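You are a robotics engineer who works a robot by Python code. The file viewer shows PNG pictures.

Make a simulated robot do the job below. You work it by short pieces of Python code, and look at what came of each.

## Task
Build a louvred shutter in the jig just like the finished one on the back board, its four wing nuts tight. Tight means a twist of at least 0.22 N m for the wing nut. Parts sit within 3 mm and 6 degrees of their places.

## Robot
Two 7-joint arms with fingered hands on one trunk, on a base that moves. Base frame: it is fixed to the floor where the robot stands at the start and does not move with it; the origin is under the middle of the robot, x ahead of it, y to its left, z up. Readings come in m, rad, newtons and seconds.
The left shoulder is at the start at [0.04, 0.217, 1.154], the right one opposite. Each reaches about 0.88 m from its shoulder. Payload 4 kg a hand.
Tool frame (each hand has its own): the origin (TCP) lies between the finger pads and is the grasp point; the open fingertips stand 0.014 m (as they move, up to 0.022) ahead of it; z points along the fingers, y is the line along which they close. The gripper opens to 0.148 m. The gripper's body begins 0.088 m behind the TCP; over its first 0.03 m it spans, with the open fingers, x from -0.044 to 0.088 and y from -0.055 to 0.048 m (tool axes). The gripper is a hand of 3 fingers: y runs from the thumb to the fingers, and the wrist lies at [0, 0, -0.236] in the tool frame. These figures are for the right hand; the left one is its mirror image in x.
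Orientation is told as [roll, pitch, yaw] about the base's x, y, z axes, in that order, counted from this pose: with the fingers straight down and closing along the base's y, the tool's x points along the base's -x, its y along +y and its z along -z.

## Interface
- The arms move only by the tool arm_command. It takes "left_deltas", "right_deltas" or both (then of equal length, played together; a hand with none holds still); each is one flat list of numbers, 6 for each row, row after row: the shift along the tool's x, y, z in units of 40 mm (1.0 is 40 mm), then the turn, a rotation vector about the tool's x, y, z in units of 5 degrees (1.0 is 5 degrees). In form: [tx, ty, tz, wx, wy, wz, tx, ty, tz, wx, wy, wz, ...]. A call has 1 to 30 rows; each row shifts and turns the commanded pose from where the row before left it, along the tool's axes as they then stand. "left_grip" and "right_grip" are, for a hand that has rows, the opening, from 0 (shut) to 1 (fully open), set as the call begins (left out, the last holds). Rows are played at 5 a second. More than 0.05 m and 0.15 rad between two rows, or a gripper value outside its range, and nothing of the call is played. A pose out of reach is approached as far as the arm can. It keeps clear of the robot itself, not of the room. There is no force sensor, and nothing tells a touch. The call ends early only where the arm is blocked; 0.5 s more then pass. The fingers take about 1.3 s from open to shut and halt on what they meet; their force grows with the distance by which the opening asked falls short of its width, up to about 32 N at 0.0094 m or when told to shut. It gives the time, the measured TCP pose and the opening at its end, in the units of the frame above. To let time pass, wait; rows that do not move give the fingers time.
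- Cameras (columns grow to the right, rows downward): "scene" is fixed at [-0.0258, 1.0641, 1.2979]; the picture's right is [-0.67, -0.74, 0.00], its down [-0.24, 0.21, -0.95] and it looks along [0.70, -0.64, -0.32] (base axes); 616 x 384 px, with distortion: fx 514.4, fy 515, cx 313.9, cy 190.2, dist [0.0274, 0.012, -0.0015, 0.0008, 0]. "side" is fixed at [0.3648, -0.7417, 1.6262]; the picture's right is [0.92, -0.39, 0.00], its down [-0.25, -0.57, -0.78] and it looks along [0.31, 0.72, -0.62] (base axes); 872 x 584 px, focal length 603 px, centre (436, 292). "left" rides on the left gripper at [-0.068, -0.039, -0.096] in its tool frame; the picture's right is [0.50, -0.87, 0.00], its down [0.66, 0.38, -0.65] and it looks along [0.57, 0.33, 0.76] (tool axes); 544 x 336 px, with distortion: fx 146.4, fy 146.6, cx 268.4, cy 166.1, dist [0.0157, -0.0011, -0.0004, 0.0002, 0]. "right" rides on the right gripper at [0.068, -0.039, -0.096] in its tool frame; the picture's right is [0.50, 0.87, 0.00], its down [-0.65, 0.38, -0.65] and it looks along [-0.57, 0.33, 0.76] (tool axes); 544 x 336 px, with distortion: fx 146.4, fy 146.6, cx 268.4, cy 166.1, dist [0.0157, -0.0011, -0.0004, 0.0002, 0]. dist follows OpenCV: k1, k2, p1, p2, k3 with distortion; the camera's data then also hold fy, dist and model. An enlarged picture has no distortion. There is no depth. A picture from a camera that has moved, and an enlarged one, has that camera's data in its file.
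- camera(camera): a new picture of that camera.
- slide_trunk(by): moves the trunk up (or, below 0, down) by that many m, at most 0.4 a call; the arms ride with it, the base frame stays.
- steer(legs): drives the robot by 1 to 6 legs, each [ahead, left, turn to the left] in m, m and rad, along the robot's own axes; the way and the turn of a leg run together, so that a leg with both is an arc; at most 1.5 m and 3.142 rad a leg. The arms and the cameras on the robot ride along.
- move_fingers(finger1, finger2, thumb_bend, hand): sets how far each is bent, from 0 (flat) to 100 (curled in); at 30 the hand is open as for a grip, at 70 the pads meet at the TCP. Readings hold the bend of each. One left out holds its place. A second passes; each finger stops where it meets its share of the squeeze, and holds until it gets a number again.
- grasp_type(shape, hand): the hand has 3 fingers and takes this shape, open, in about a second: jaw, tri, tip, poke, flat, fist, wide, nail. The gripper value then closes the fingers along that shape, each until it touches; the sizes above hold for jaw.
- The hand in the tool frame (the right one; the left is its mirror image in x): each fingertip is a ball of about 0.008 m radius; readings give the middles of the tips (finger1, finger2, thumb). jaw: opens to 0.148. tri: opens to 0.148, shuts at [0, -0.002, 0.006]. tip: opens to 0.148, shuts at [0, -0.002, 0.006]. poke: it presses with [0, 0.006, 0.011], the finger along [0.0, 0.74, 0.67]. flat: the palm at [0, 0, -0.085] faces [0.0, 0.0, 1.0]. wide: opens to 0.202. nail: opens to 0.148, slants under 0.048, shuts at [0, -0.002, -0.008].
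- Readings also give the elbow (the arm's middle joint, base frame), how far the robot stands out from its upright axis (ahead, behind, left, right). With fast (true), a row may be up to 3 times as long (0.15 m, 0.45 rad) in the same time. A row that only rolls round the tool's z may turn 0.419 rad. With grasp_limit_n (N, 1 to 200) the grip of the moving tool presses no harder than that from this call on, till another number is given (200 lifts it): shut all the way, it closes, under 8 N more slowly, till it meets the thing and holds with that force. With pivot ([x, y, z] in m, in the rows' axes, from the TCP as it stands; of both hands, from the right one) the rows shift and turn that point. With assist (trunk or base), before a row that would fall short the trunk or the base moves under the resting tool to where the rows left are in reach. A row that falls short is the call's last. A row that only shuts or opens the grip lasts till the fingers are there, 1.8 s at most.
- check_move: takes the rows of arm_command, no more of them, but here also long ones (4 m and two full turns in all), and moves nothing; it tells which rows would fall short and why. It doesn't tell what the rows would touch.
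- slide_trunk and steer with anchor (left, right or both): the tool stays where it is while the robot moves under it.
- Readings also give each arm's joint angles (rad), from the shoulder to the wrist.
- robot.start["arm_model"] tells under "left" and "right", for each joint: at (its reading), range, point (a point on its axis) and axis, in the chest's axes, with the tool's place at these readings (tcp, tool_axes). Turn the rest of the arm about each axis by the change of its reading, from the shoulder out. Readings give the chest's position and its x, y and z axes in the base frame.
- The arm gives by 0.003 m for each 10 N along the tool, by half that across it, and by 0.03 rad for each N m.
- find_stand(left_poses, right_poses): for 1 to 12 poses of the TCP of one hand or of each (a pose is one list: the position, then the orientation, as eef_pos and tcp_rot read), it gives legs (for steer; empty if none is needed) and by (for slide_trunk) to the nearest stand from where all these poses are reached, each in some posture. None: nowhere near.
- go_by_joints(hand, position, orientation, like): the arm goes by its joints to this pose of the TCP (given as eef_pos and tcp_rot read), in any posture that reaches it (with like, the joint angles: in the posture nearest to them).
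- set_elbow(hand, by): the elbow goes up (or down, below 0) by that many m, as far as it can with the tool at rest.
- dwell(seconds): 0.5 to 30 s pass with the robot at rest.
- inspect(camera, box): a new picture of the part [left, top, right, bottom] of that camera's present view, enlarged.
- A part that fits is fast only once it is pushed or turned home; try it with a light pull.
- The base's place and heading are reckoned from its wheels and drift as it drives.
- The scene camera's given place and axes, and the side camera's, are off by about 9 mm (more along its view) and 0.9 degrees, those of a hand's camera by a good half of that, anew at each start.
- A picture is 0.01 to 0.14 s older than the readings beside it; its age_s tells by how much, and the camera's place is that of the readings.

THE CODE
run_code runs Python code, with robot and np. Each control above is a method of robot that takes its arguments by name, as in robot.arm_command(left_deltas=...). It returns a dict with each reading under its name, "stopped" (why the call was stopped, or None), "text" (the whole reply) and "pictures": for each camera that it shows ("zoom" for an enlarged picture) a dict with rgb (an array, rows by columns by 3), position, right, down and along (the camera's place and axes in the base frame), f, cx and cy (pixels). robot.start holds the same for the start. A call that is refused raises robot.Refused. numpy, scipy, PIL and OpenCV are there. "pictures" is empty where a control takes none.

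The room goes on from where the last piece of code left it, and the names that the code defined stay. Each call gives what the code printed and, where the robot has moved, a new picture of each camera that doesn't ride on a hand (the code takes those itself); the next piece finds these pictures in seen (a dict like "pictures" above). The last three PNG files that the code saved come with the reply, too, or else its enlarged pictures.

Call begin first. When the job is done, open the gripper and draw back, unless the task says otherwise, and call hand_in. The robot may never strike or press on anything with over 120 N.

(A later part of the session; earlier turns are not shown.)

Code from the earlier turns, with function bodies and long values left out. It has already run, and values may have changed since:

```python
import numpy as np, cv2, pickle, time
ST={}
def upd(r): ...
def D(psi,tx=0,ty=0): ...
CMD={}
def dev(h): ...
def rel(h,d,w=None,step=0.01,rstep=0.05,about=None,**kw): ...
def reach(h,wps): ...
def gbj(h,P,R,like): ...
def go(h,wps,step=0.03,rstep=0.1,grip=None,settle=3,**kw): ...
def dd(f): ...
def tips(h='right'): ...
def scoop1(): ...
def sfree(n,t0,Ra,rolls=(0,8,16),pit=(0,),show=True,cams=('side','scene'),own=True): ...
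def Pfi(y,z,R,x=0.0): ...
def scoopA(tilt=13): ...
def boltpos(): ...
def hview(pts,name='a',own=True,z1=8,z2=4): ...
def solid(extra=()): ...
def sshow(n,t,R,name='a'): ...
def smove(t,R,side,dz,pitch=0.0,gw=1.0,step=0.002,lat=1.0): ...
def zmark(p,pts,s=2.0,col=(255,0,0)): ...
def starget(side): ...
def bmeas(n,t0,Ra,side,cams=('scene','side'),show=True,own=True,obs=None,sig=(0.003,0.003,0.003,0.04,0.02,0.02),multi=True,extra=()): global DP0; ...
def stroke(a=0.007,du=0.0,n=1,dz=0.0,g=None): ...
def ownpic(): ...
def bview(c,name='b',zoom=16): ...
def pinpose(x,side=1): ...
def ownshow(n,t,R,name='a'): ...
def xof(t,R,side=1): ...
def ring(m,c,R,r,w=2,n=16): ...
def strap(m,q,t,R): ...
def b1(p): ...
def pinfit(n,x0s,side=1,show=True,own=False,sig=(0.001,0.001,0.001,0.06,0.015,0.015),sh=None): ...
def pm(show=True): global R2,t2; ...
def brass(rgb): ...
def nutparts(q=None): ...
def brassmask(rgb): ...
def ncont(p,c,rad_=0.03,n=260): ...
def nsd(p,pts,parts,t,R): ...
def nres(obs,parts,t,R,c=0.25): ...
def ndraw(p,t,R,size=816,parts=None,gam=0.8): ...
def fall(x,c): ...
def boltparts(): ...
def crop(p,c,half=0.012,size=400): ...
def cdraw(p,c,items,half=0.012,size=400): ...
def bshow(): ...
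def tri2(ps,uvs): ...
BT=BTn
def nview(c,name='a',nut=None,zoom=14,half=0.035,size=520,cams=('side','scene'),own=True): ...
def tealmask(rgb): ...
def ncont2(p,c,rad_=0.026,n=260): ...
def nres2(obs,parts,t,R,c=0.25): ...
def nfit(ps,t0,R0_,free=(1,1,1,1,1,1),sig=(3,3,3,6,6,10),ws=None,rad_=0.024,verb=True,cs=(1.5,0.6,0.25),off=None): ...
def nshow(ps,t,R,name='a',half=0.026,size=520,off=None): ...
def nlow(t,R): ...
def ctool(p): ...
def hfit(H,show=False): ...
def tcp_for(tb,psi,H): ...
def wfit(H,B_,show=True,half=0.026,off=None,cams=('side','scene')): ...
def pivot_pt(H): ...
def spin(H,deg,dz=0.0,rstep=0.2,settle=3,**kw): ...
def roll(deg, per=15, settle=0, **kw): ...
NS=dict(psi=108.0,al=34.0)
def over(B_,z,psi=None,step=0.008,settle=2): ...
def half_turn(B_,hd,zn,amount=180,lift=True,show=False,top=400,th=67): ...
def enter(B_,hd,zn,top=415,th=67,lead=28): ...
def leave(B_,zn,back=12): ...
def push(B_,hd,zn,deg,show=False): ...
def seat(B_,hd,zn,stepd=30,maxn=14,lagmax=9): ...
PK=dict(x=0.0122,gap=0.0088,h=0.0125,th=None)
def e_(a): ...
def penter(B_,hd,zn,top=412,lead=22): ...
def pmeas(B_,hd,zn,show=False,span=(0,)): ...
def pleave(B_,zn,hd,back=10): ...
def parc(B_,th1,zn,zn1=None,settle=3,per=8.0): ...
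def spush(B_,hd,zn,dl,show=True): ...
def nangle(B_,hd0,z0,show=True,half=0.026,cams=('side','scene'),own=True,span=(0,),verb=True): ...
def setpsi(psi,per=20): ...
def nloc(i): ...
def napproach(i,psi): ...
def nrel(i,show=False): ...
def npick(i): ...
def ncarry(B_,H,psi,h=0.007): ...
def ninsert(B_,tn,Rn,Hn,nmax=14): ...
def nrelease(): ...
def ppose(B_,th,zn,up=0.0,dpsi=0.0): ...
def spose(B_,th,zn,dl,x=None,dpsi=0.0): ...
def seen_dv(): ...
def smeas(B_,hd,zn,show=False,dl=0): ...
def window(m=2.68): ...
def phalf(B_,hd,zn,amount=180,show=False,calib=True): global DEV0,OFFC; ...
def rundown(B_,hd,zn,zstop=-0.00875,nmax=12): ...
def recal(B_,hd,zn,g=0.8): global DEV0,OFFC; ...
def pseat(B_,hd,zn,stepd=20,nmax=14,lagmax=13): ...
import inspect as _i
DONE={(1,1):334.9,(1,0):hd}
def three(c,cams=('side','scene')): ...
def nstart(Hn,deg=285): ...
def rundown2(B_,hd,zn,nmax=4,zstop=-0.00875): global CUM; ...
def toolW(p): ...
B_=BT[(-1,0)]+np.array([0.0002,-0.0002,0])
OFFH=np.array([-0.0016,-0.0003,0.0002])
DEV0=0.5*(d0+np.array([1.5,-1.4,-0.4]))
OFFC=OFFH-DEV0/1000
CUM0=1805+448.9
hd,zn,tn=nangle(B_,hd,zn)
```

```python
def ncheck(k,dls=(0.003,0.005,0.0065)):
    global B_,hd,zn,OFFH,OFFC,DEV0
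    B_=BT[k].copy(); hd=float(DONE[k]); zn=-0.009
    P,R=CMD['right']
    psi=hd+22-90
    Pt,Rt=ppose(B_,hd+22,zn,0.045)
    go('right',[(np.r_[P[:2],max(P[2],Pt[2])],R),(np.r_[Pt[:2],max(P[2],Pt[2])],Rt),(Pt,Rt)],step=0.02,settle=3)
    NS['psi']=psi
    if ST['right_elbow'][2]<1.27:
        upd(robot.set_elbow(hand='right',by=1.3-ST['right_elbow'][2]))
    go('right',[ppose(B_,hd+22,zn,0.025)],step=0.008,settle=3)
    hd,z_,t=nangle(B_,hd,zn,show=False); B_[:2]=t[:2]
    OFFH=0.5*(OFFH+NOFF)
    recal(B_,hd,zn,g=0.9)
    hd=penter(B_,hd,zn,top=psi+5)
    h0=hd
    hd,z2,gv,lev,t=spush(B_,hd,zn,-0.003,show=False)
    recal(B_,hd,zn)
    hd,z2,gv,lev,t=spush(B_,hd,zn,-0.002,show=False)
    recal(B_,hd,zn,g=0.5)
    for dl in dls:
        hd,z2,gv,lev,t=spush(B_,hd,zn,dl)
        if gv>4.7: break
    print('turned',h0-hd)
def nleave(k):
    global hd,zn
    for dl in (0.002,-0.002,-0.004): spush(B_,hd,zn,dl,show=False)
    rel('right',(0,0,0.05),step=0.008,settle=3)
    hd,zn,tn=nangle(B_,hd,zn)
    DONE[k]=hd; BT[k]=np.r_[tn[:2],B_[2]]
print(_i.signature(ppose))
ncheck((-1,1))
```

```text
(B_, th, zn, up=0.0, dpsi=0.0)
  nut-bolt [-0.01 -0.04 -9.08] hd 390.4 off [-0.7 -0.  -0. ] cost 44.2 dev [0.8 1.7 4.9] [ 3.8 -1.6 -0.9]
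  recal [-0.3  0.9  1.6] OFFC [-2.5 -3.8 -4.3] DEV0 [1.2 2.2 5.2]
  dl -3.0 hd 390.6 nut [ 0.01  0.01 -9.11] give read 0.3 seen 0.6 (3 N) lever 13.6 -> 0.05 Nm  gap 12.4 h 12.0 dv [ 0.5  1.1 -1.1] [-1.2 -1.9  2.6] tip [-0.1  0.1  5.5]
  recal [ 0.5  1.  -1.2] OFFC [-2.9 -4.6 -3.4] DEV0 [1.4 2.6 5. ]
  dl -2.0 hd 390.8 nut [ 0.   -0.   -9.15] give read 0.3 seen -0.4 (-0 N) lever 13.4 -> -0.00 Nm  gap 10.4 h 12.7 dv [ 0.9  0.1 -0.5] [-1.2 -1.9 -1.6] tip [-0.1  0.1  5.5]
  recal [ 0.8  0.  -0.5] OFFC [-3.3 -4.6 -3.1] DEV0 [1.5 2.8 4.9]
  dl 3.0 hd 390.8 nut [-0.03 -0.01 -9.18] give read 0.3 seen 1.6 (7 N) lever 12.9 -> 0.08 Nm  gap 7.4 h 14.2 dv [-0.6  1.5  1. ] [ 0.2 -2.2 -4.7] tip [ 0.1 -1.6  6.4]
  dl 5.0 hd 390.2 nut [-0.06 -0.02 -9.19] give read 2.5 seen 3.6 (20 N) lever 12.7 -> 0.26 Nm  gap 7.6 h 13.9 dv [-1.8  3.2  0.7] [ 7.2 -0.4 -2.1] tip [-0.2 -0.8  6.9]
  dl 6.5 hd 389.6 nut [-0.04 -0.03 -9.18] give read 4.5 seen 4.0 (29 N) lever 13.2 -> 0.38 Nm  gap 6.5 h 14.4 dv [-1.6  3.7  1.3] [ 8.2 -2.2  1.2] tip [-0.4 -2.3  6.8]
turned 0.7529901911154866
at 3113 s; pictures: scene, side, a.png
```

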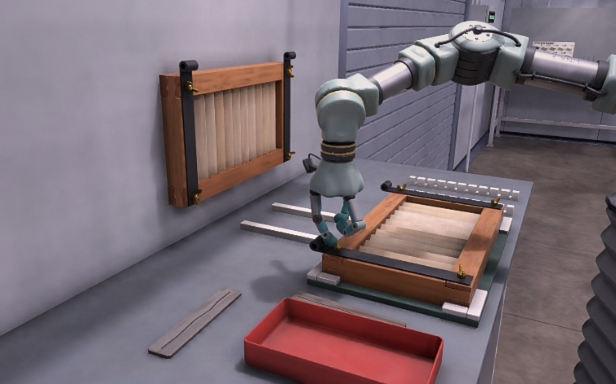

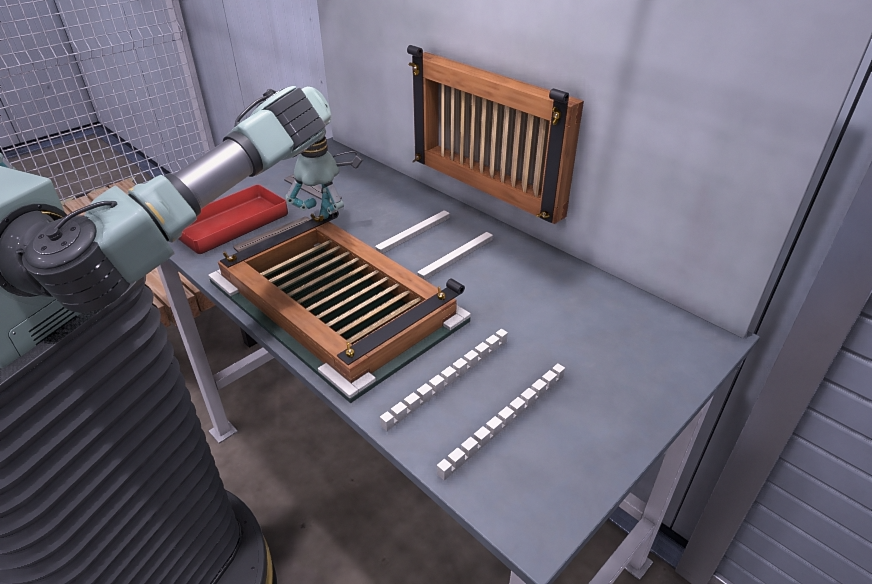

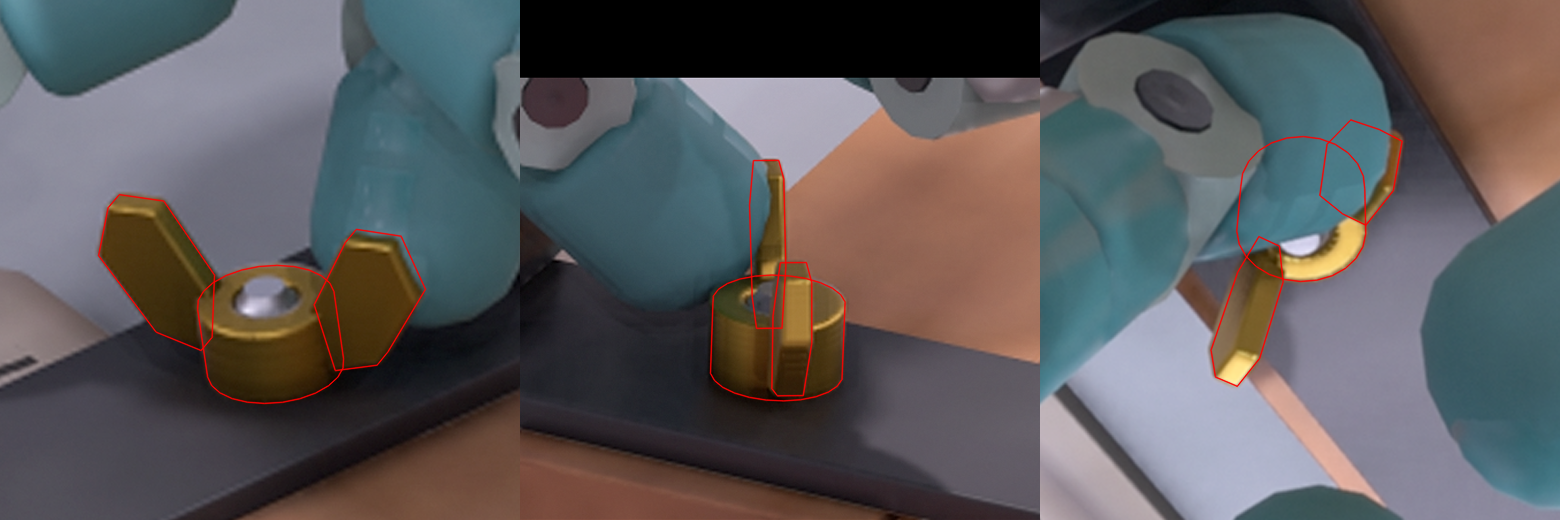

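```python
h0=hd
for dl in (0.008,0.009):
    hd,z2,gv,lev,t=spush(B_,hd,zn,dl)
    if gv>5.8: break
print(h0-hd)
```

```text
dl 8.0 hd 382.9 nut [-0.08 -0.06 -9.19] give read 5.8 seen 5.1 (36 N) lever 12.2 -> 0.44 Nm  gap 7.4 h 13.6 dv [-2.3  4.5  0.4] [ 6.9 -4.1  3.7] tip [ 0.2 -0.7  5.5]
  dl 9.0 hd 375.2 nut [-0.08  0.05 -9.2 ] give read 5.9 seen 6.4 (41 N) lever 12.3 -> 0.50 Nm  gap 7.8 h 13.4 dv [-1.9  6.1  0.2] [ 9.8 -0.2  3.4] tip [-0.4  0.2  5.9]
14.377944648060065
at 3116 s; pictures: scene, side, a.png
```

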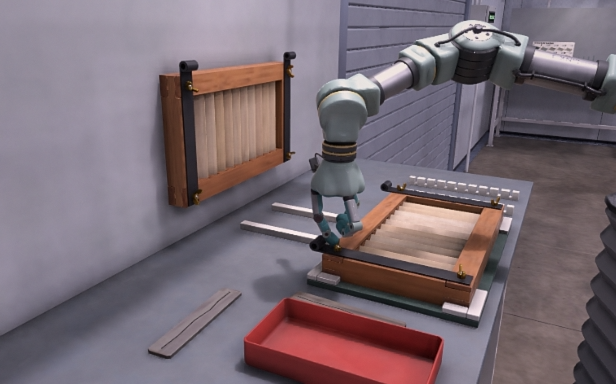

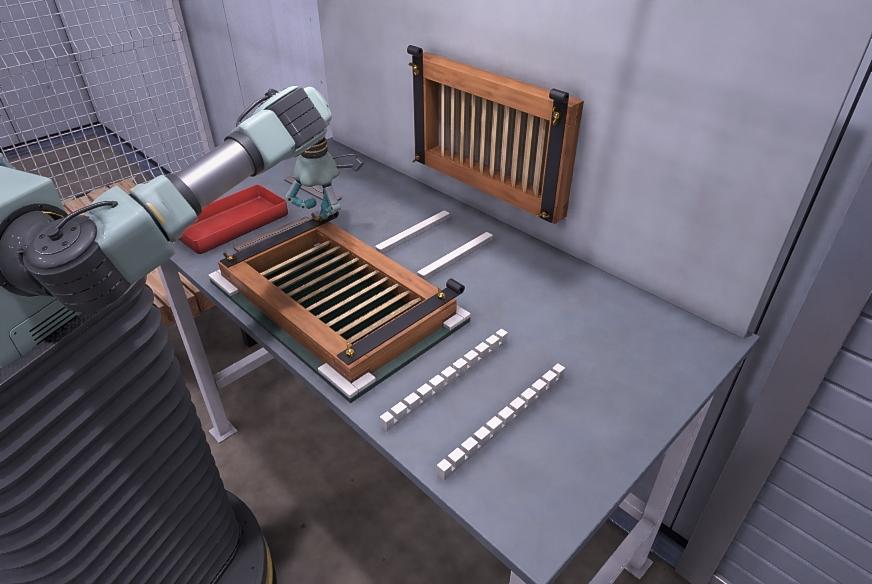

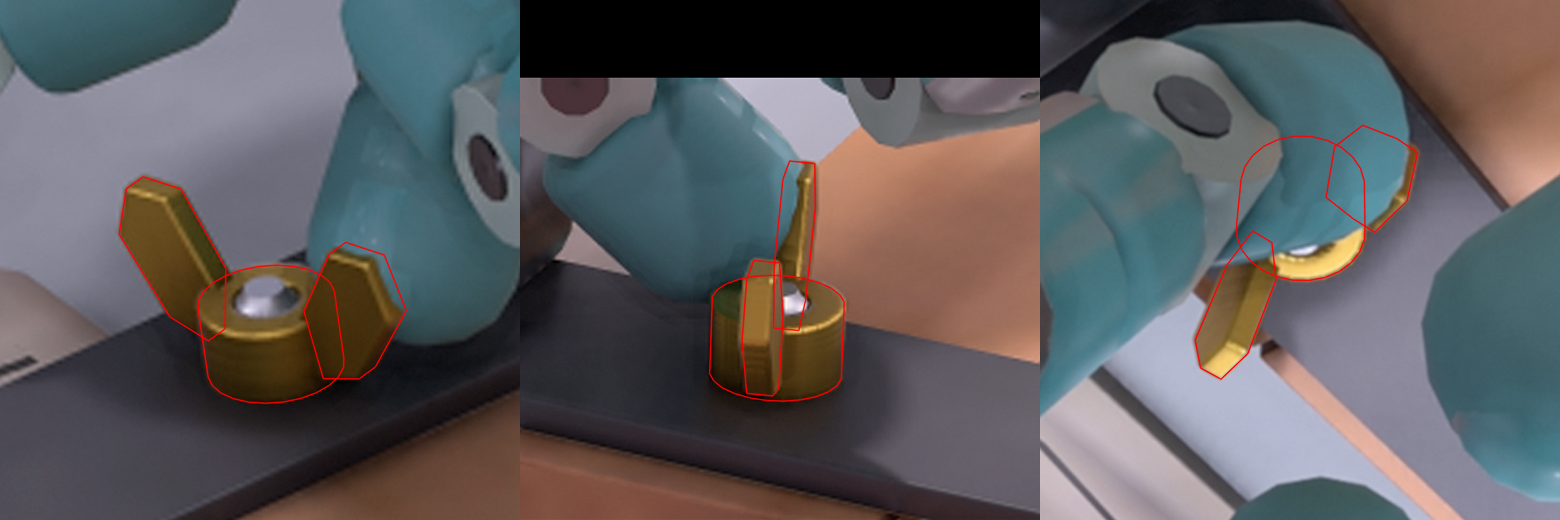

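```python
nleave((-1,1))
ncheck((1,1))
```

```text
dl 2.0 hd 375.0 nut [-0.09  0.07 -9.19] give read 2.3 seen 3.4 (19 N) lever 13.1 -> 0.25 Nm  gap 10.2 h 12.5 dv [-0.5  3.4 -0.7] [5.1 0.4 2.7] tip [0.1 2.5 5. ]
  dl -2.0 hd 375.5 nut [-0.11  0.12 -9.21] give read -0.0 seen 0.5 (2 N) lever 12.4 -> 0.02 Nm  gap 11.1 h 13.4 dv [-0.5  0.4  0.2] [1.  0.3 0.7] tip [0.1 2.5 5. ]
  dl -4.0 hd 375.7 nut [-0.14  0.15 -9.19] give read -2.0 seen -0.5 (-9 N) lever 12.3 -> -0.10 Nm  gap 12.0 h 13.4 dv [-0.4 -0.7  0.2] [-1.  -0.3  0.7] tip [0.5 0.6 5.4]
  nut-bolt [-0.11  0.13 -9.14] hd 375.8 off [-1.  -0.8  1.9] cost 63.2 dev [1.4 1.6 5.7] [-1.  -0.3  0.7]
  nut-bolt [ 1.   -0.83 -9.05] hd 335.3 off [ 0.2  0.1 -0.4] cost 62.5 dev [0.6 1.  5. ] [ 1.9 -1.1 -2.2]
  recal [ 0.6 -1.4  0.5] OFFC [-3.9 -3.3 -3.5] DEV0 [0.9 1.7 5. ]
  dl -3.0 hd 335.5 nut [-0.09  0.01 -8.96] give read 0.3 seen 0.5 (3 N) lever 12.7 -> 0.03 Nm  gap 12.3 h 12.9 dv [ 0.1  0.5 -0. ] [3.5 2.8 1.5] tip [0.5 0.6 5.4]
  recal [ 0.2  0.5 -0. ] OFFC [-4.  -3.7 -3.5] DEV0 [0.7 2.1 5.6]
  dl -2.0 hd 335.7 nut [-0.34 -0.11 -8.95] give read 0.0 seen -0.6 (-2 N) lever 13.3 -> -0.02 Nm  gap 10.4 h 13.1 dv [ 0.1 -0.7  0.2] [ 3.5  2.8 -1.8] tip [0.5 0.6 5.4]
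  recal [ 0.1 -0.7  0.2] OFFC [-4.1 -3.3 -3.6] DEV0 [1.4 1.8 6.2]
  dl 3.0 hd 335.6 nut [-0.55 -0.3  -8.83] give read 1.7 seen 0.7 (8 N) lever 12.4 -> 0.10 Nm  gap 7.1 h 12.2 dv [-0.2  0.9 -0.7] [4.  1.5 1.1] tip [ 0.4 -1.3  6.7]
  dl 5.0 hd 335.0 nut [-0.07 -0.18 -9.03] give read 3.2 seen 2.8 (20 N) lever 12.8 -> 0.26 Nm  gap 7.0 h 12.8 dv [ 1.4  2.4 -0.3] [5.8 0.7 2.9] tip [ 0.4 -1.3  6.7]
  dl 6.5 hd 333.7 nut [-0.21 -0.24 -8.93] give read 4.4 seen 4.2 (29 N) lever 13.2 -> 0.38 Nm  gap 7.1 h 12.8 dv [ 2.3  3.5 -0.1] [5.7 2.8 1.2] tip [ 0.  -1.3  6.1]
turned 1.586292637339227
at 3143 s; pictures: scene, side, a.png
```

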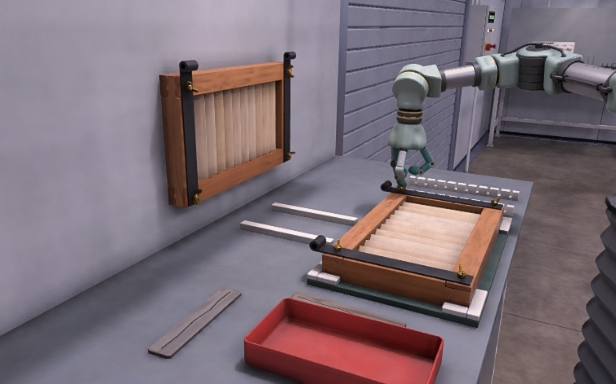

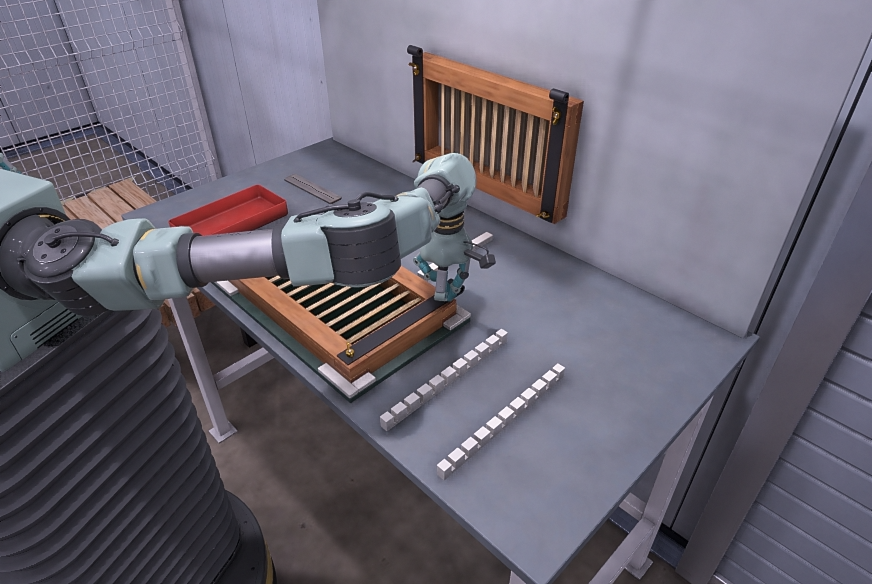

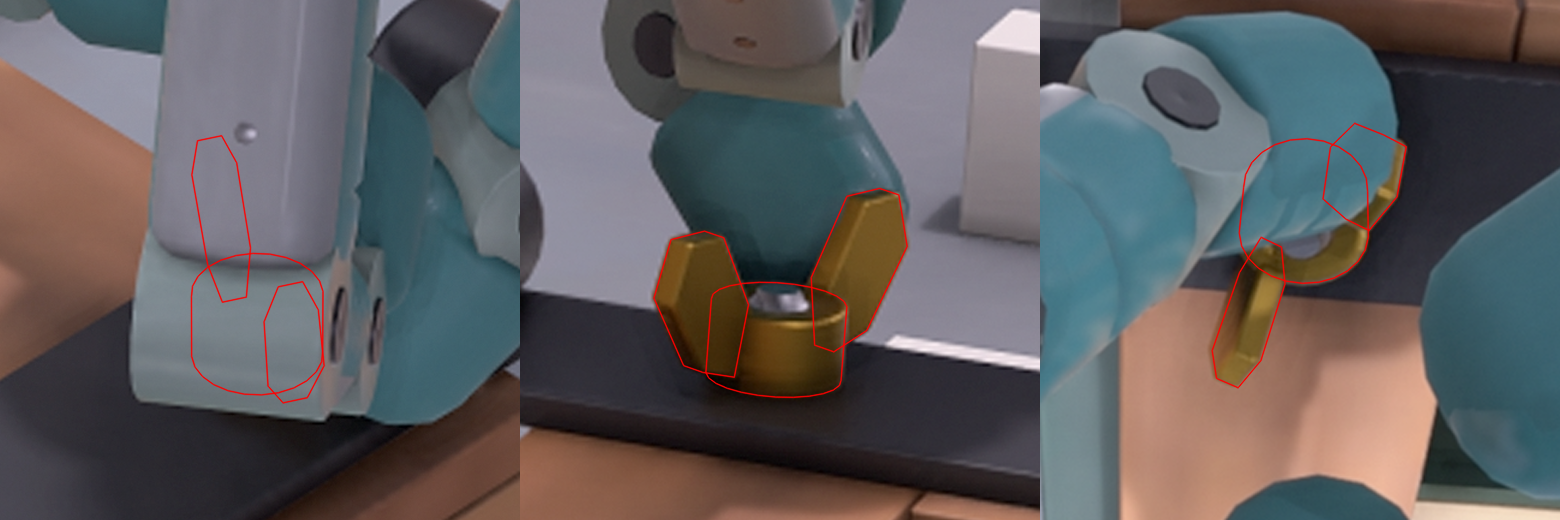

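```python
h0=hd
for dl in (0.008,0.009):
    hd,z2,gv,lev,t=spush(B_,hd,zn,dl)
    if gv>5.8: break
print(h0-hd)
nleave((1,1))
P,R=CMD['right']
print(reach('right',[ppose(BT[(1,0)],DONE[(1,0)]+22,-0.009,0.045),ppose(BT[(1,0)],DONE[(1,0)]-15,-0.009,0.0)]))
```

```text
dl 8.0 hd 327.9 nut [-0.21 -0.24 -8.97] give read 4.5 seen 5.0 (32 N) lever 13.1 -> 0.42 Nm  gap 7.5 h 13.0 dv [3.2 3.9 0.1] [ 7.2 -5.8  4.2] tip [ 0.  -1.3  6.1]
  dl 9.0 hd 319.6 nut [-0.46 -0.3  -8.92] give read 6.1 seen 5.7 (39 N) lever 13.2 -> 0.52 Nm  gap 7.9 h 13.1 dv [4.1 4.  0.1] [ 8.4 -1.7 -1. ] tip [-1.  0.  6.]
14.096719882212028
  dl 2.0 hd 319.9 nut [-0.16 -0.19 -9.01] give read 3.6 seen 2.3 (20 N) lever 12.8 -> 0.25 Nm  gap 9.3 h 10.5 dv [ 1.6  1.7 -2.5] [ 1.5 -1.3  1.3] tip [0.  2.4 5.1]
  dl -2.0 hd 319.9 nut [-0.4  -0.19 -8.97] give read 0.5 seen -0.6 (-0 N) lever 13.5 -> -0.00 Nm  gap 10.6 h 11.9 dv [ 0.1 -0.8 -1. ] [-2.2  0.5  2.3] tip [-0.5  1.1  4.7]
  dl -4.0 hd 319.9 nut [-0.2  -0.13 -8.95] give read -0.8 seen -0.9 (-6 N) lever 12.9 -> -0.08 Nm  gap 12.0 h 11.4 dv [-0.5 -0.8 -1.5] [-2.2  0.5  2.3] tip [0.  0.2 6.6]
  nut-bolt [-0.05 -0.08 -9.01] hd 319.2 off [-2.7 -0.8  1.6] cost 92.6 dev [1.1 0.  5.5] [-2.2  0.5  2.3]
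(True, 'every row is in reach')
at 3153 s; pictures: scene, side, a.png
```

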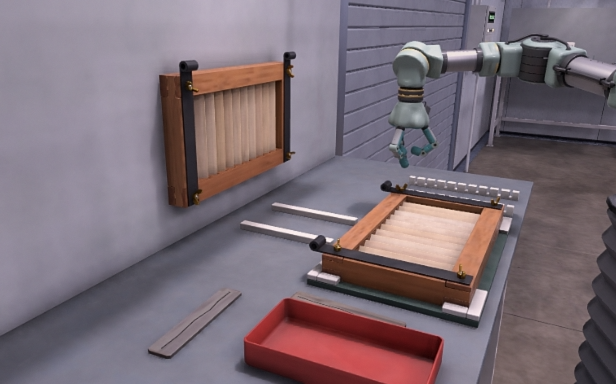

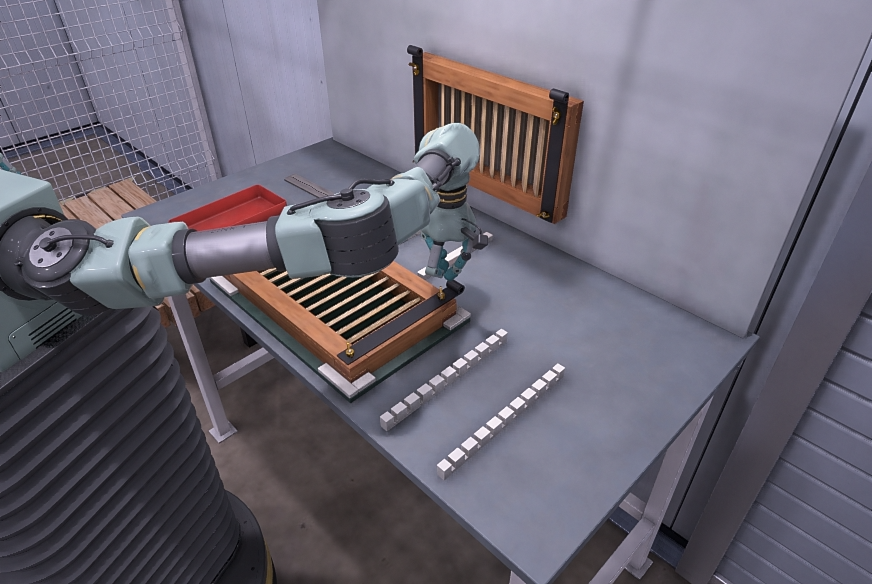

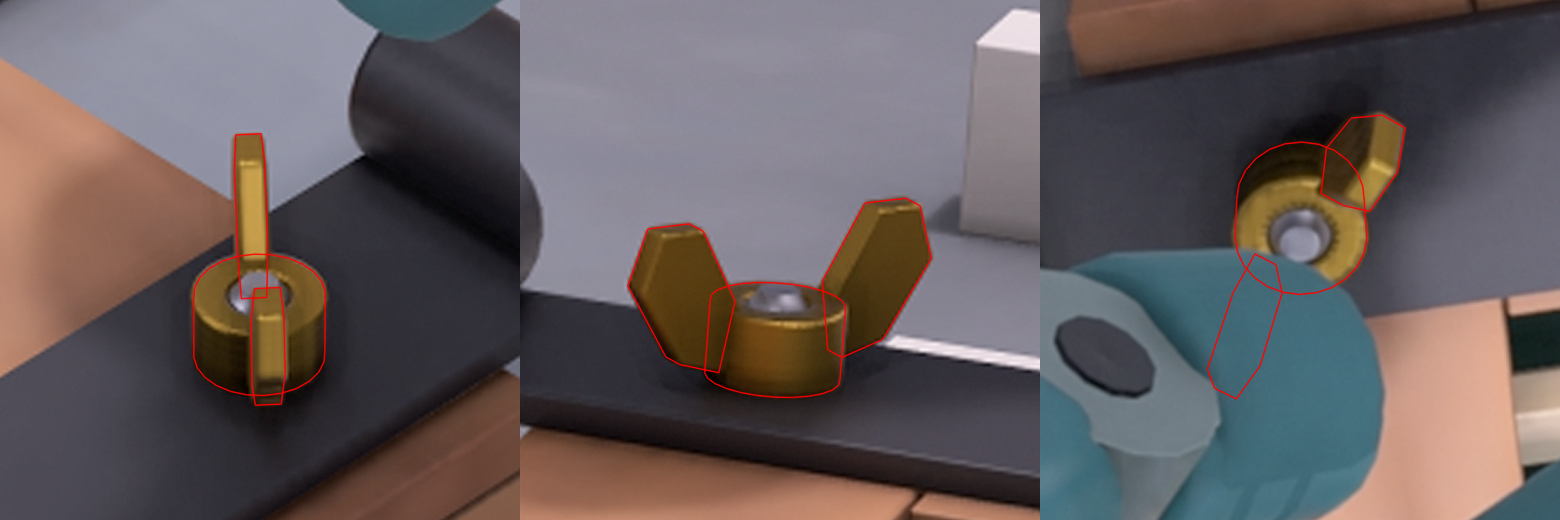

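```python
ncheck((1,0))
```

```text
nut-bolt [ 0.41  0.09 -8.92] hd 334.9 off [-1.2 -0.9  1.1] cost 74.9 dev [1.  0.9 4.2] [-4.2 -2.8 -1.8]
  recal [-1.2 -0.6 -0.1] OFFC [-3.  -2.8 -3.5] DEV0 [1.1 1.3 5. ]
  dl -3.0 hd 335.4 nut [-0.08 -0.02 -8.65] give read -0.7 seen -0.3 (-4 N) lever 12.1 -> -0.04 Nm  gap 11.4 h 11.3 dv [-0.7 -0.  -1.4] [-5.4  2.5  1. ] tip [0.  0.2 6.6]
  recal [-0.7 -0.  -1.3] OFFC [-2.4 -2.8 -2.4] DEV0 [1.4 0.7 5.6]
  dl -2.0 hd 335.4 nut [ 0.05  0.01 -8.73] give read 1.3 seen 0.4 (5 N) lever 13.2 -> 0.07 Nm  gap 11.1 h 12.5 dv [ 0.7  0.1 -0.3] [-5.4  2.5 -8.1] tip [0.  0.2 6.6]
  recal [ 0.7  0.1 -0.2] OFFC [-2.8 -2.8 -2.3] DEV0 [2.  1.2 5.5]
  dl 3.0 hd 335.4 nut [ 0.02 -0.07 -8.76] give read 0.1 seen 1.4 (5 N) lever 13.2 -> 0.06 Nm  gap 7.2 h 13.3 dv [1.1 1.  0.6] [-2.2 -0.1 -6.2] tip [-0.2 -0.6  6.6]
  dl 5.0 hd 334.8 nut [-0.09 -0.12 -8.7 ] give read 1.8 seen 3.1 (16 N) lever 13.2 -> 0.22 Nm  gap 7.2 h 13.6 dv [1.9 2.6 0.9] [ 4.5 -2.1 -3.4] tip [-0.8 -1.1  6.4]
  dl 6.5 hd 334.0 nut [-0.26 -0.13 -8.72] give read 3.6 seen 4.7 (28 N) lever 13.1 -> 0.37 Nm  gap 7.5 h 13.1 dv [2.4 4.1 0.4] [ 6.3 -0.7  0.5] tip [ 0.4 -0.4  6. ]
turned 0.9362497735475586
at 3173 s; pictures: scene, side, a.png
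```

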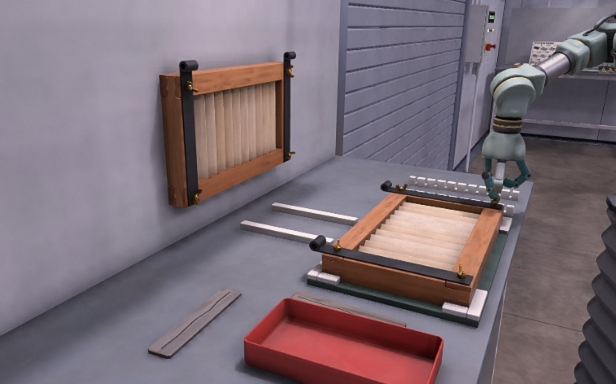

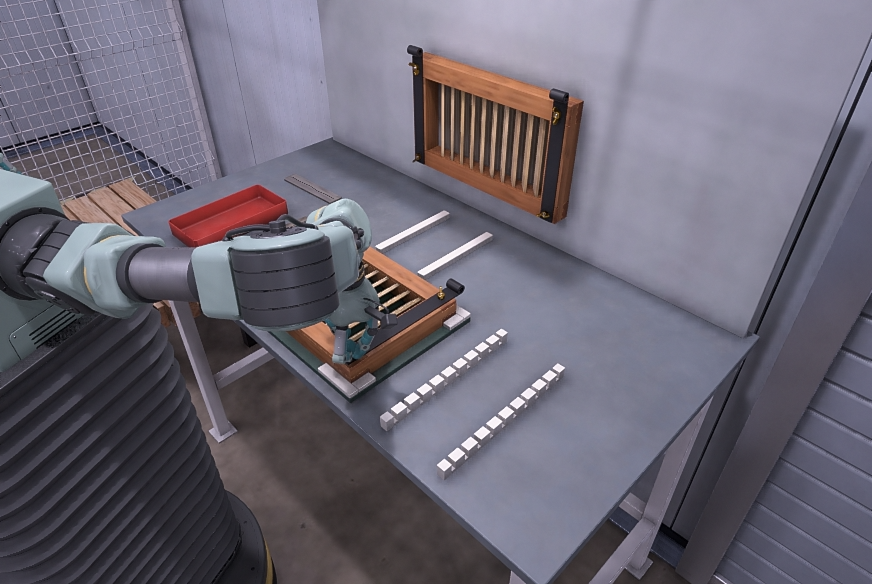

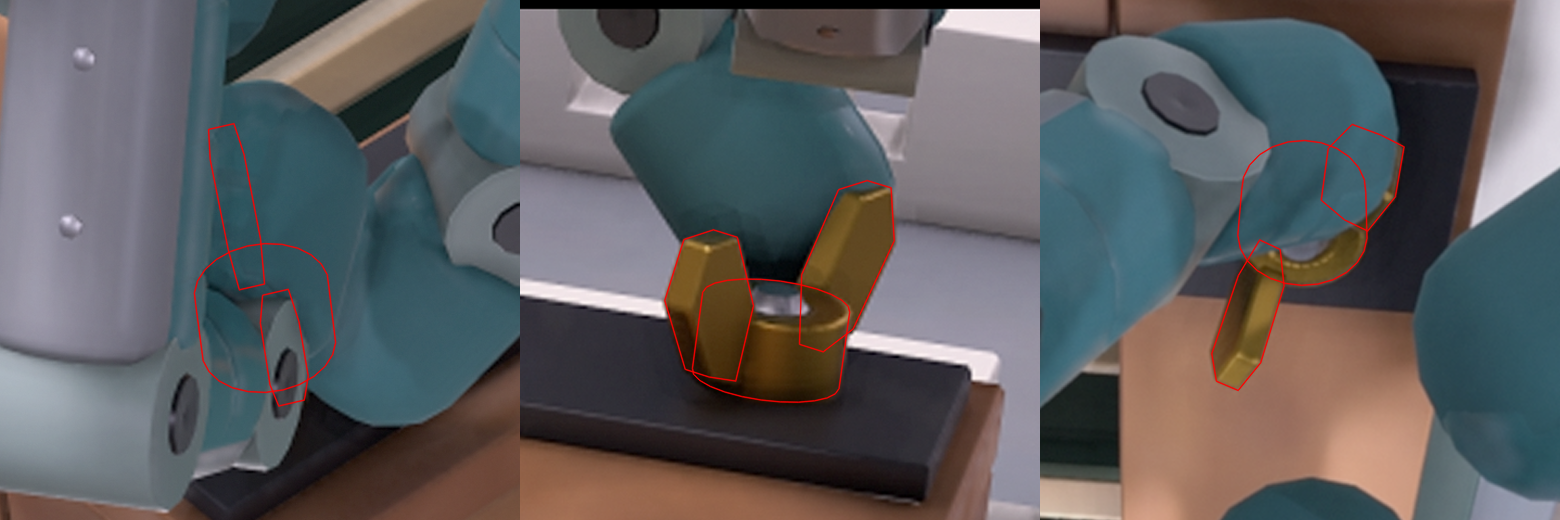

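```python
h0=hd
for dl in (0.008,0.009):
    hd,z2,gv,lev,t=spush(B_,hd,zn,dl)
    if gv>5.8: break
print(h0-hd)
nleave((1,0))
```

```text
dl 8.0 hd 333.5 nut [-0.15 -0.12 -8.77] give read 4.9 seen 5.5 (35 N) lever 13.9 -> 0.48 Nm  gap 6.7 h 14.0 dv [3.5 4.4 1.2] [ 6.3 -0.9 -5.7] tip [-0.2 -0.7  6.2]
  dl 9.0 hd 332.9 nut [ 0.3  -0.09 -8.95] give read 6.4 seen 7.2 (45 N) lever 13.5 -> 0.61 Nm  gap 7.2 h 13.8 dv [4.4 5.9 0.9] [ 6.3 -0.9  2.5] tip [-0.2 -0.7  6.2]
1.0701082821097998
  dl 2.0 hd 332.4 nut [ 0.07 -0.08 -8.83] give read 1.9 seen 3.4 (18 N) lever 13.5 -> 0.24 Nm  gap 10.4 h 12.7 dv [ 2.5  2.5 -0.1] [ 6.3  1.3 -3. ] tip [0.3 1.9 5.1]
  dl -2.0 hd 332.6 nut [-0.45 -0.09 -8.7 ] give read 0.5 seen 0.3 (3 N) lever 13.0 -> 0.03 Nm  gap 11.5 h 13.5 dv [0.2 0.2 0.8] [ 2.3  2.2 -3. ] tip [-0.7  1.   5.6]
  dl -4.0 hd 332.5 nut [ 0.09 -0.04 -8.88] give read 0.9 seen 0.2 (4 N) lever 12.6 -> 0.04 Nm  gap 13.1 h 12.5 dv [ 0.3  0.1 -0.3] [ 2.3  2.2 -2. ] tip [-0.4  0.6  6.5]
  nut-bolt [-0.29 -0.09 -8.82] hd 332.2 off [-0.8 -0.5  1.4] cost 100.5 dev [1.9 1.6 4.2] [ 2.3  2.2 -3. ]
at 3183 s; pictures: scene, side, a.png
```

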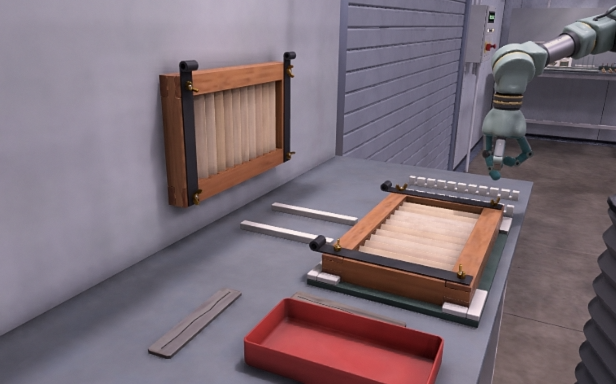

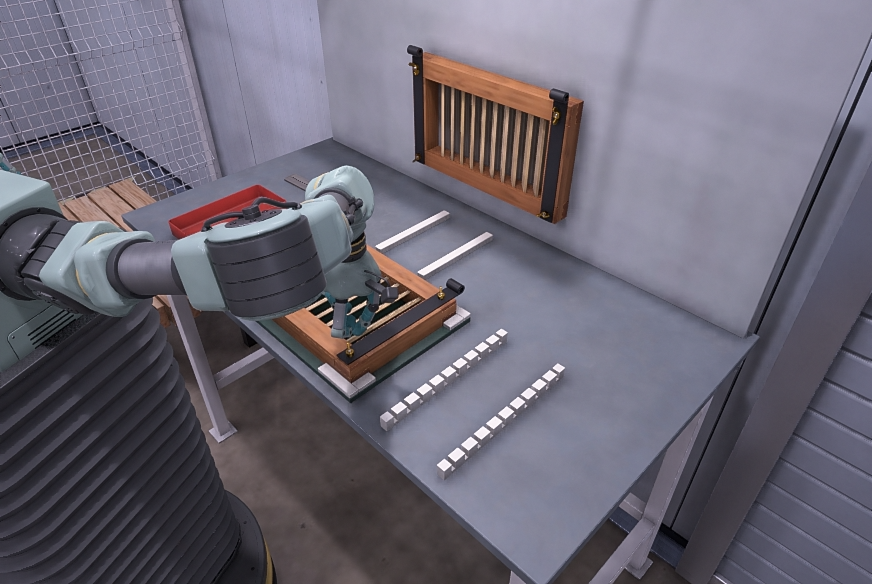

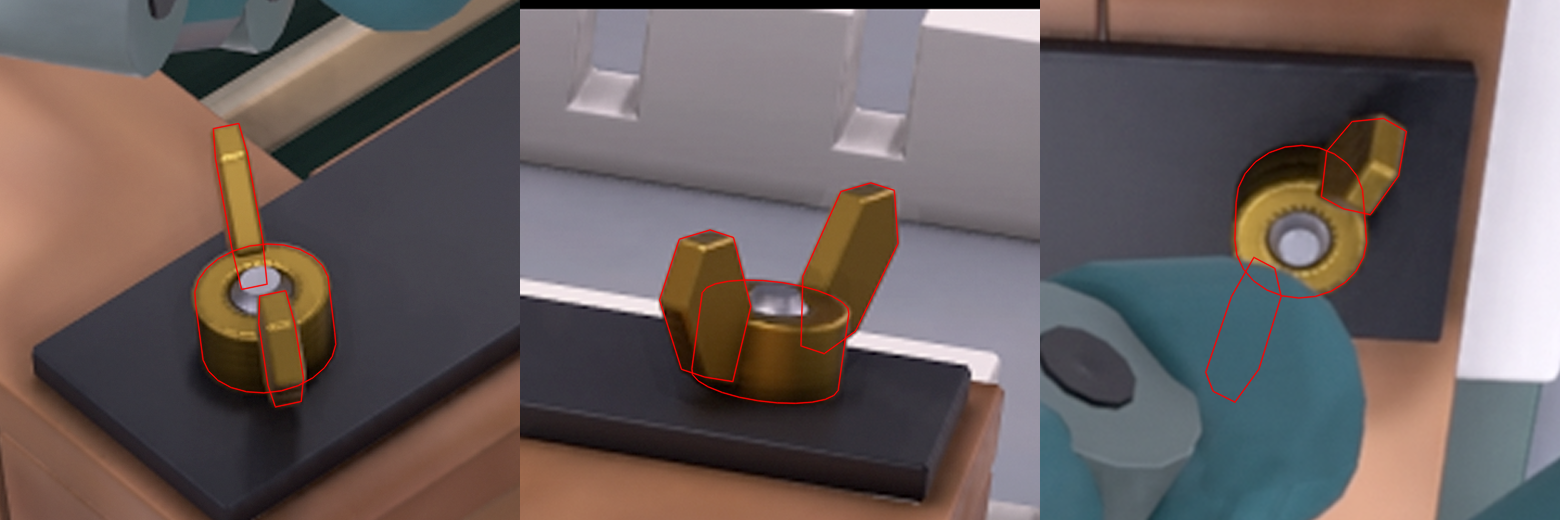

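```python
P,R=CMD['right']
_=go('right',[(np.r_[P[:2],0.985],R),(np.r_[0.0,0.57,0.985],D(280))],step=0.02,settle=0)
NS['psi']=280.0
ncheck((-1,0))
h0=hd
for dl in (0.008,0.009):
    hd,z2,gv,lev,t=spush(B_,hd,zn,dl)
    if gv>5.8: break
print(h0-hd, CUM0-hd)
```

```text
Traceback (most recent call last):
  File "code500", line 4, in <module>
    ncheck((-1,0))
    ~~~~~~^^^^^^^^
  File "code494", line 7, in ncheck
    go('right',[(np.r_[P[:2],max(P[2],Pt[2])],R),(np.r_[Pt[:2],max(P[2],Pt[2])],Rt),(Pt,Rt)],step=0.02,settle=3)
    ~~^^^^^^^^^^^^^^^^^^^^^^^^^^^^^^^^^^^^^^^^^^^^^^^^^^^^^^^^^^^^^^^^^^^^^^^^^^^^^^^^^^^^^^^^^^^^^^^^^^^^^^^^^^
  File "code81", line 4, in go
    if not ok: raise Exception(t)
               ^^^^^^^^^^^^^^^^^^
Exception: right hand would fall short: row 3, 4 (row 3: joint 1, 2 at its end (1 is at the shoulder); short by 0.036 m and 0.105 rad; another posture of the arm reaches the last pose; with assist the robot looks for a place from which the rows are in reach)
at 3187 s; pictures: scene, side
```

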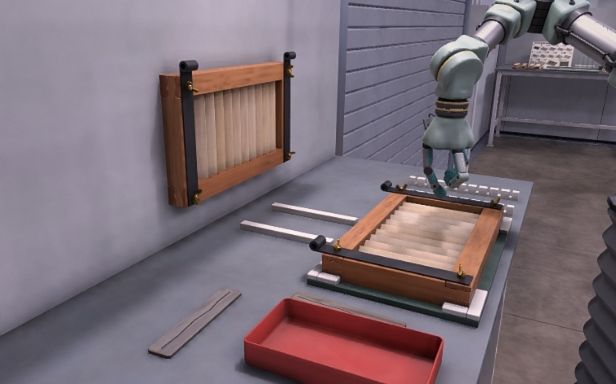

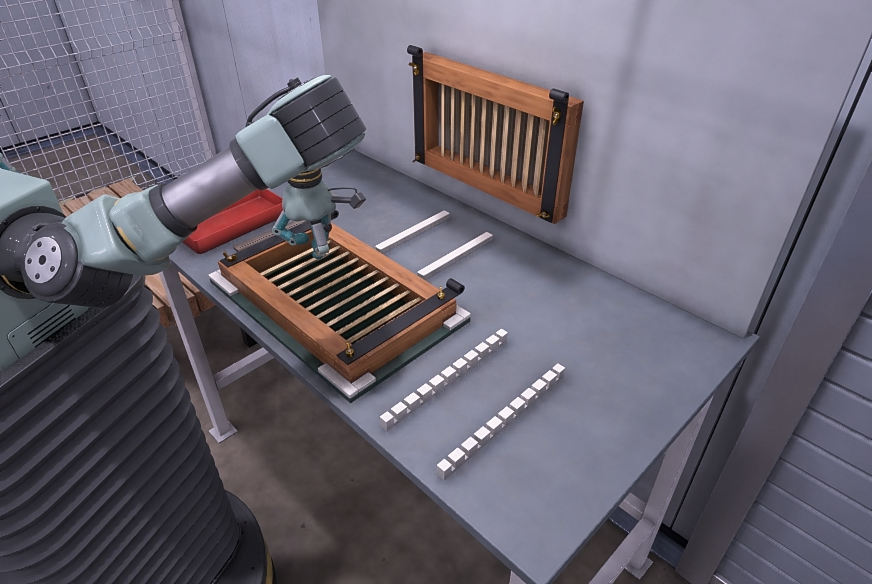

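```python
print(ST['right_joint angles'],ST['right_elbow'])
upd(robot.set_elbow(hand='right',by=-0.1))
print(ST['right_joint angles'],ST['right_elbow'],dev('right'))
Pt,Rt=ppose(BT[(-1,0)],DONE[(-1,0)]+22,-0.009,0.045)
print(reach('right',[(np.r_[-0.1,0.55,0.985],D(300)),(np.r_[Pt[:2],0.985],Rt),(Pt,Rt)]))
```

```text
[-0.742, 2.269, 0.586, 2.068, -1.602, 1.304, 0.714] [0.5002, -0.0473, 1.3418]
[-1.124, 2.084, 1.161, 2.068, -1.936, 1.752, 0.632] [0.5266, -0.0693, 1.2522] (array([3.4, 1.3, 5.7]), array([ 2.1, -0.6, -4.8]))
(False, 'right hand would fall short: row 2, 3 (row 2: joint 1, 2 at its end (1 is at the shoulder); short by 0.037 m and 0.087 rad; another posture of the arm reaches the last pose; with assist the robot looks for a place from which the rows are in reach)')
at 3188 s; pictures: scene, side
```

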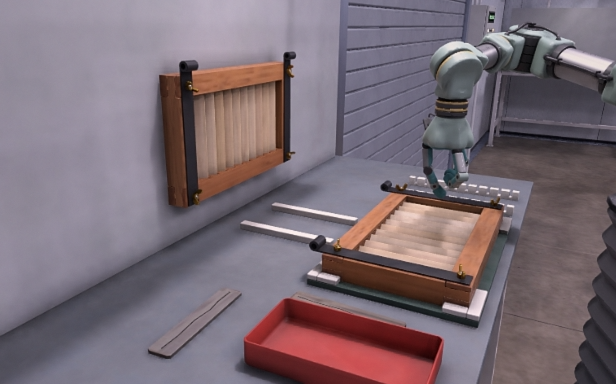

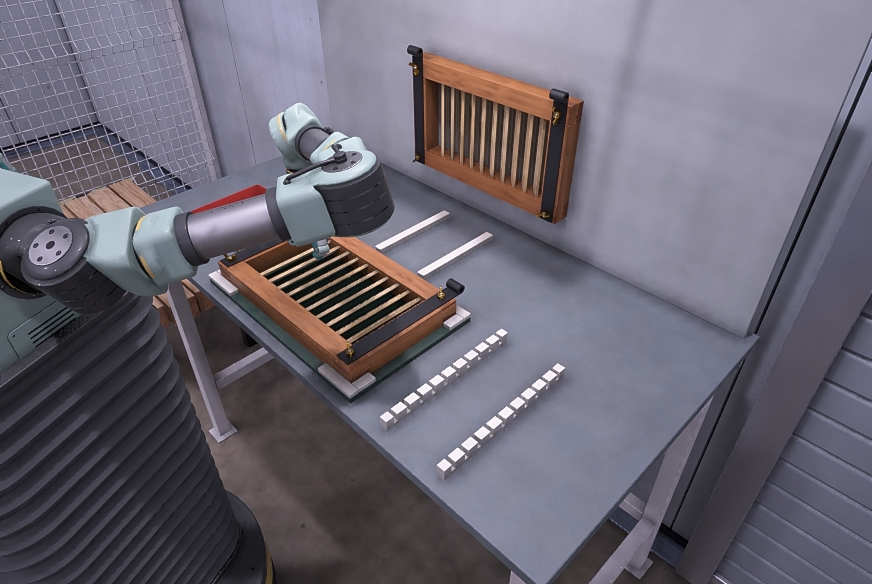

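```python
dd(gbj)
_=go('right',[(np.r_[0.1,0.56,1.0],D(280)),(np.r_[0.2,0.55,1.08],D(280))],step=0.025,settle=2)
print(ST['right_joint angles'],ST['right_elbow'])
```

```text
gbj toO P, R () =>p, o; upd robot go_by_joints|self h, p o, like x =>x; float x () =>x; ('hand', 'position', 'orientation', 'like') () () =>r; np array|self P float () R CMD h =>; r 'stopped' print 'STOPPED' r 'stopped' () sync h () r =>x;
[-0.274, 1.656, 0.691, 1.951, -2.302, 2.48, -0.291] [0.4559, -0.2169, 1.2175]
at 3191 s; pictures: scene, side
```

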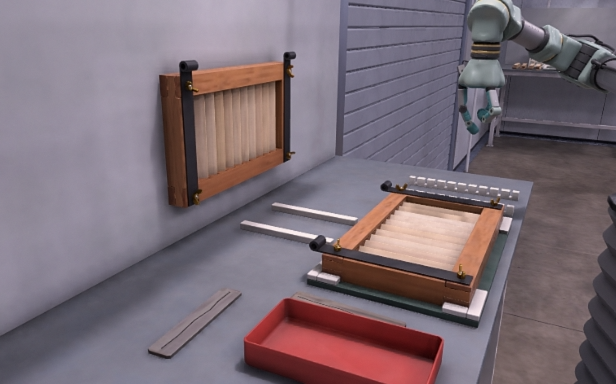

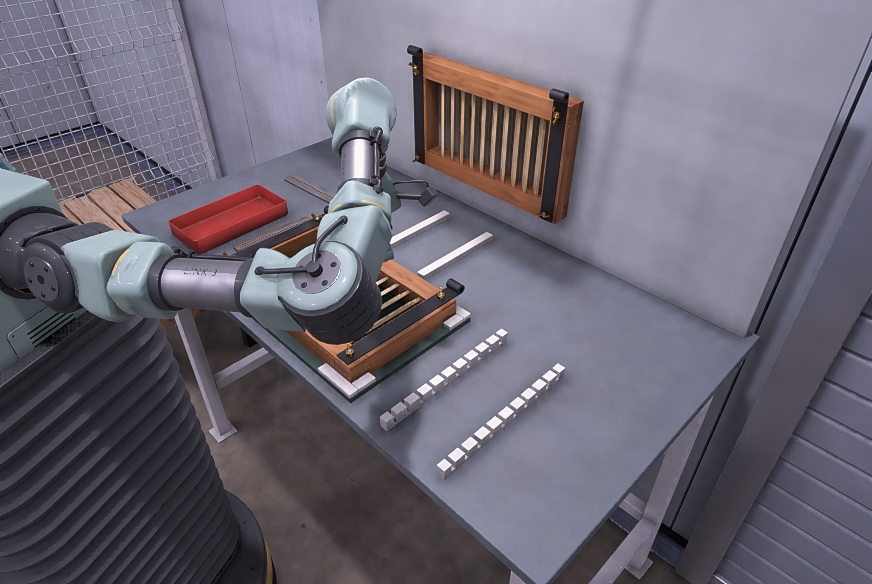

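```python
r=gbj('right',np.array([0.17,0.56,1.08]),D(280),[2.0,1.4,-1.6,1.95,-2.3,2.4,-0.2])
print(ST['right_joint angles'],ST['right_elbow'],dev('right'),r['stopped'])
print(reach('right',[(np.r_[-0.1,0.55,0.985],D(300)),(np.r_[Pt[:2],0.985],Rt),(Pt,Rt)]))
```

```text
[2.021, 1.452, -1.604, 1.97, -2.33, 2.499, -0.215] [0.4746, -0.1941, 1.2119] (array([-0.2, -0.2,  0.1]), array([-5.4,  2.1,  1.2])) None
(True, 'every row is in reach')
at 3197 s; pictures: scene, side
```

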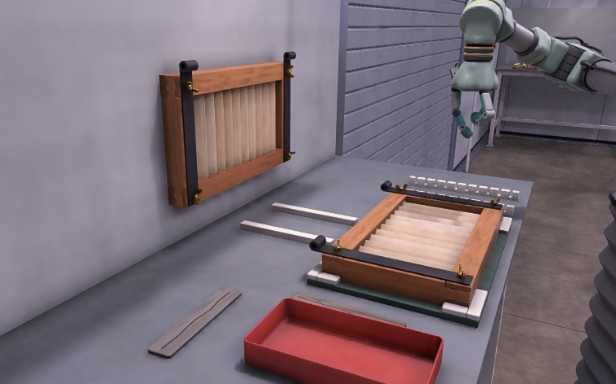

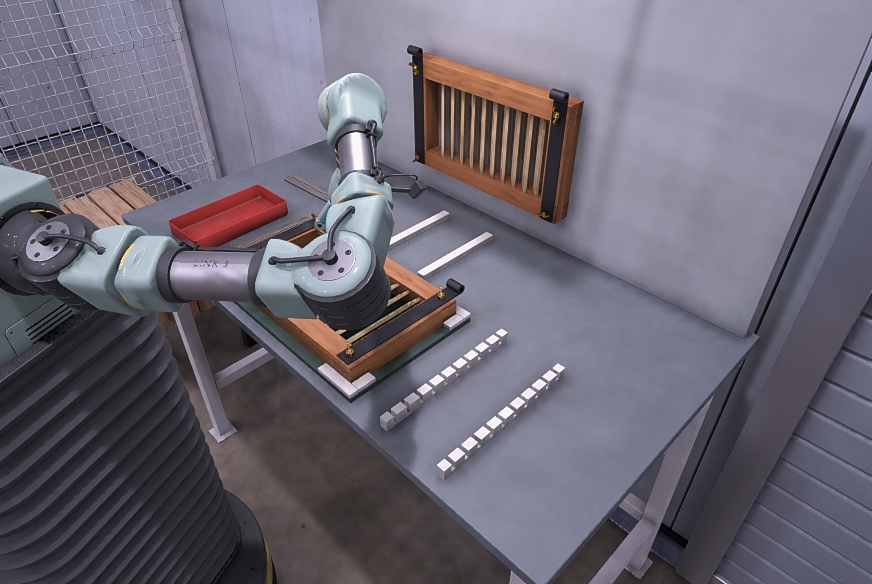

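```python
_=go('right',[(np.r_[-0.1,0.55,0.99],D(300))],step=0.025,settle=2)
NS['psi']=300.0
OFFH=np.array([-0.0015,-0.0003,0.0003]); DEV0=dev('right')[0]; OFFC=OFFH-DEV0/1000
print(DEV0,ST['right_joint angles'],tips())
ncheck((-1,0))
```

```text
[ 0.2  0.7 -1.3] [1.623, 0.812, -1.463, 2.037, -2.175, 2.073, 0.389] [[ 0.0164  0.0103 -0.0333]
 [-0.0172  0.009  -0.0325]
 [-0.0004  0.0006  0.0065]]
  nut-bolt [-0.61  0.1  -8.96] hd 381.6 off [-1.5 -1.2  0.8] cost 30.1 dev [1.2 0.9 0.1] [-2.2 -3.5  2.1]
  recal [-0.5  1.4  0.5] OFFC [-1.3 -2.3  1.2] DEV0 [ 0.8  0.8 -0.5]
  dl -3.0 hd 381.8 nut [ 0.    0.02 -8.97] give read -0.4 seen 0.3 (-0 N) lever 12.6 -> -0.01 Nm  gap 12.0 h 12.6 dv [-0.2  0.2 -0.4] [ 4.5 -0.4  4.6] tip [-0.4  0.6  6.5]
  recal [-0.2  0.2 -0.4] OFFC [-1.1 -2.4  1.5] DEV0 [-0.2  0.1  0.4]
  dl -2.0 hd 381.7 nut [-0.02 -0.01 -9.01] give read -0.2 seen -0.0 (-1 N) lever 13.1 -> -0.01 Nm  gap 10.8 h 13.8 dv [0.4 0.1 0.8] [ 4.5 -0.4  0.5] tip [-0.4  0.6  6.5]
  recal [0.4 0.2 0.9] OFFC [-1.4 -2.5  1. ] DEV0 [0.2 0.2 0.7]
  dl 3.0 hd 381.2 nut [ 0.05 -0.21 -9.01] give read 1.9 seen 1.2 (10 N) lever 13.0 -> 0.13 Nm  gap 7.4 h 13.9 dv [-0.1  1.3  0.9] [6.3 0.4 3.3] tip [ 0.2 -2.2  7.1]
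  dl 5.0 hd 380.7 nut [ 0.07 -0.2  -9.02] give read 1.8 seen 2.9 (15 N) lever 13.3 -> 0.21 Nm  gap 7.0 h 14.2 dv [-0.4  2.9  1.2] [ 4.8 -1.3  3.9] tip [ 0.2 -2.2  7.1]
  dl 6.5 hd 380.2 nut [ 0.07 -0.21 -9.02] give read 3.4 seen 4.6 (27 N) lever 12.8 -> 0.34 Nm  gap 7.3 h 13.7 dv [-1.4  4.4  0.6] [9.3 3.5 1.6] tip [-0.4 -0.6  6.4]
turned 1.4179579989302624
at 3216 s; pictures: scene, side, a.png
```

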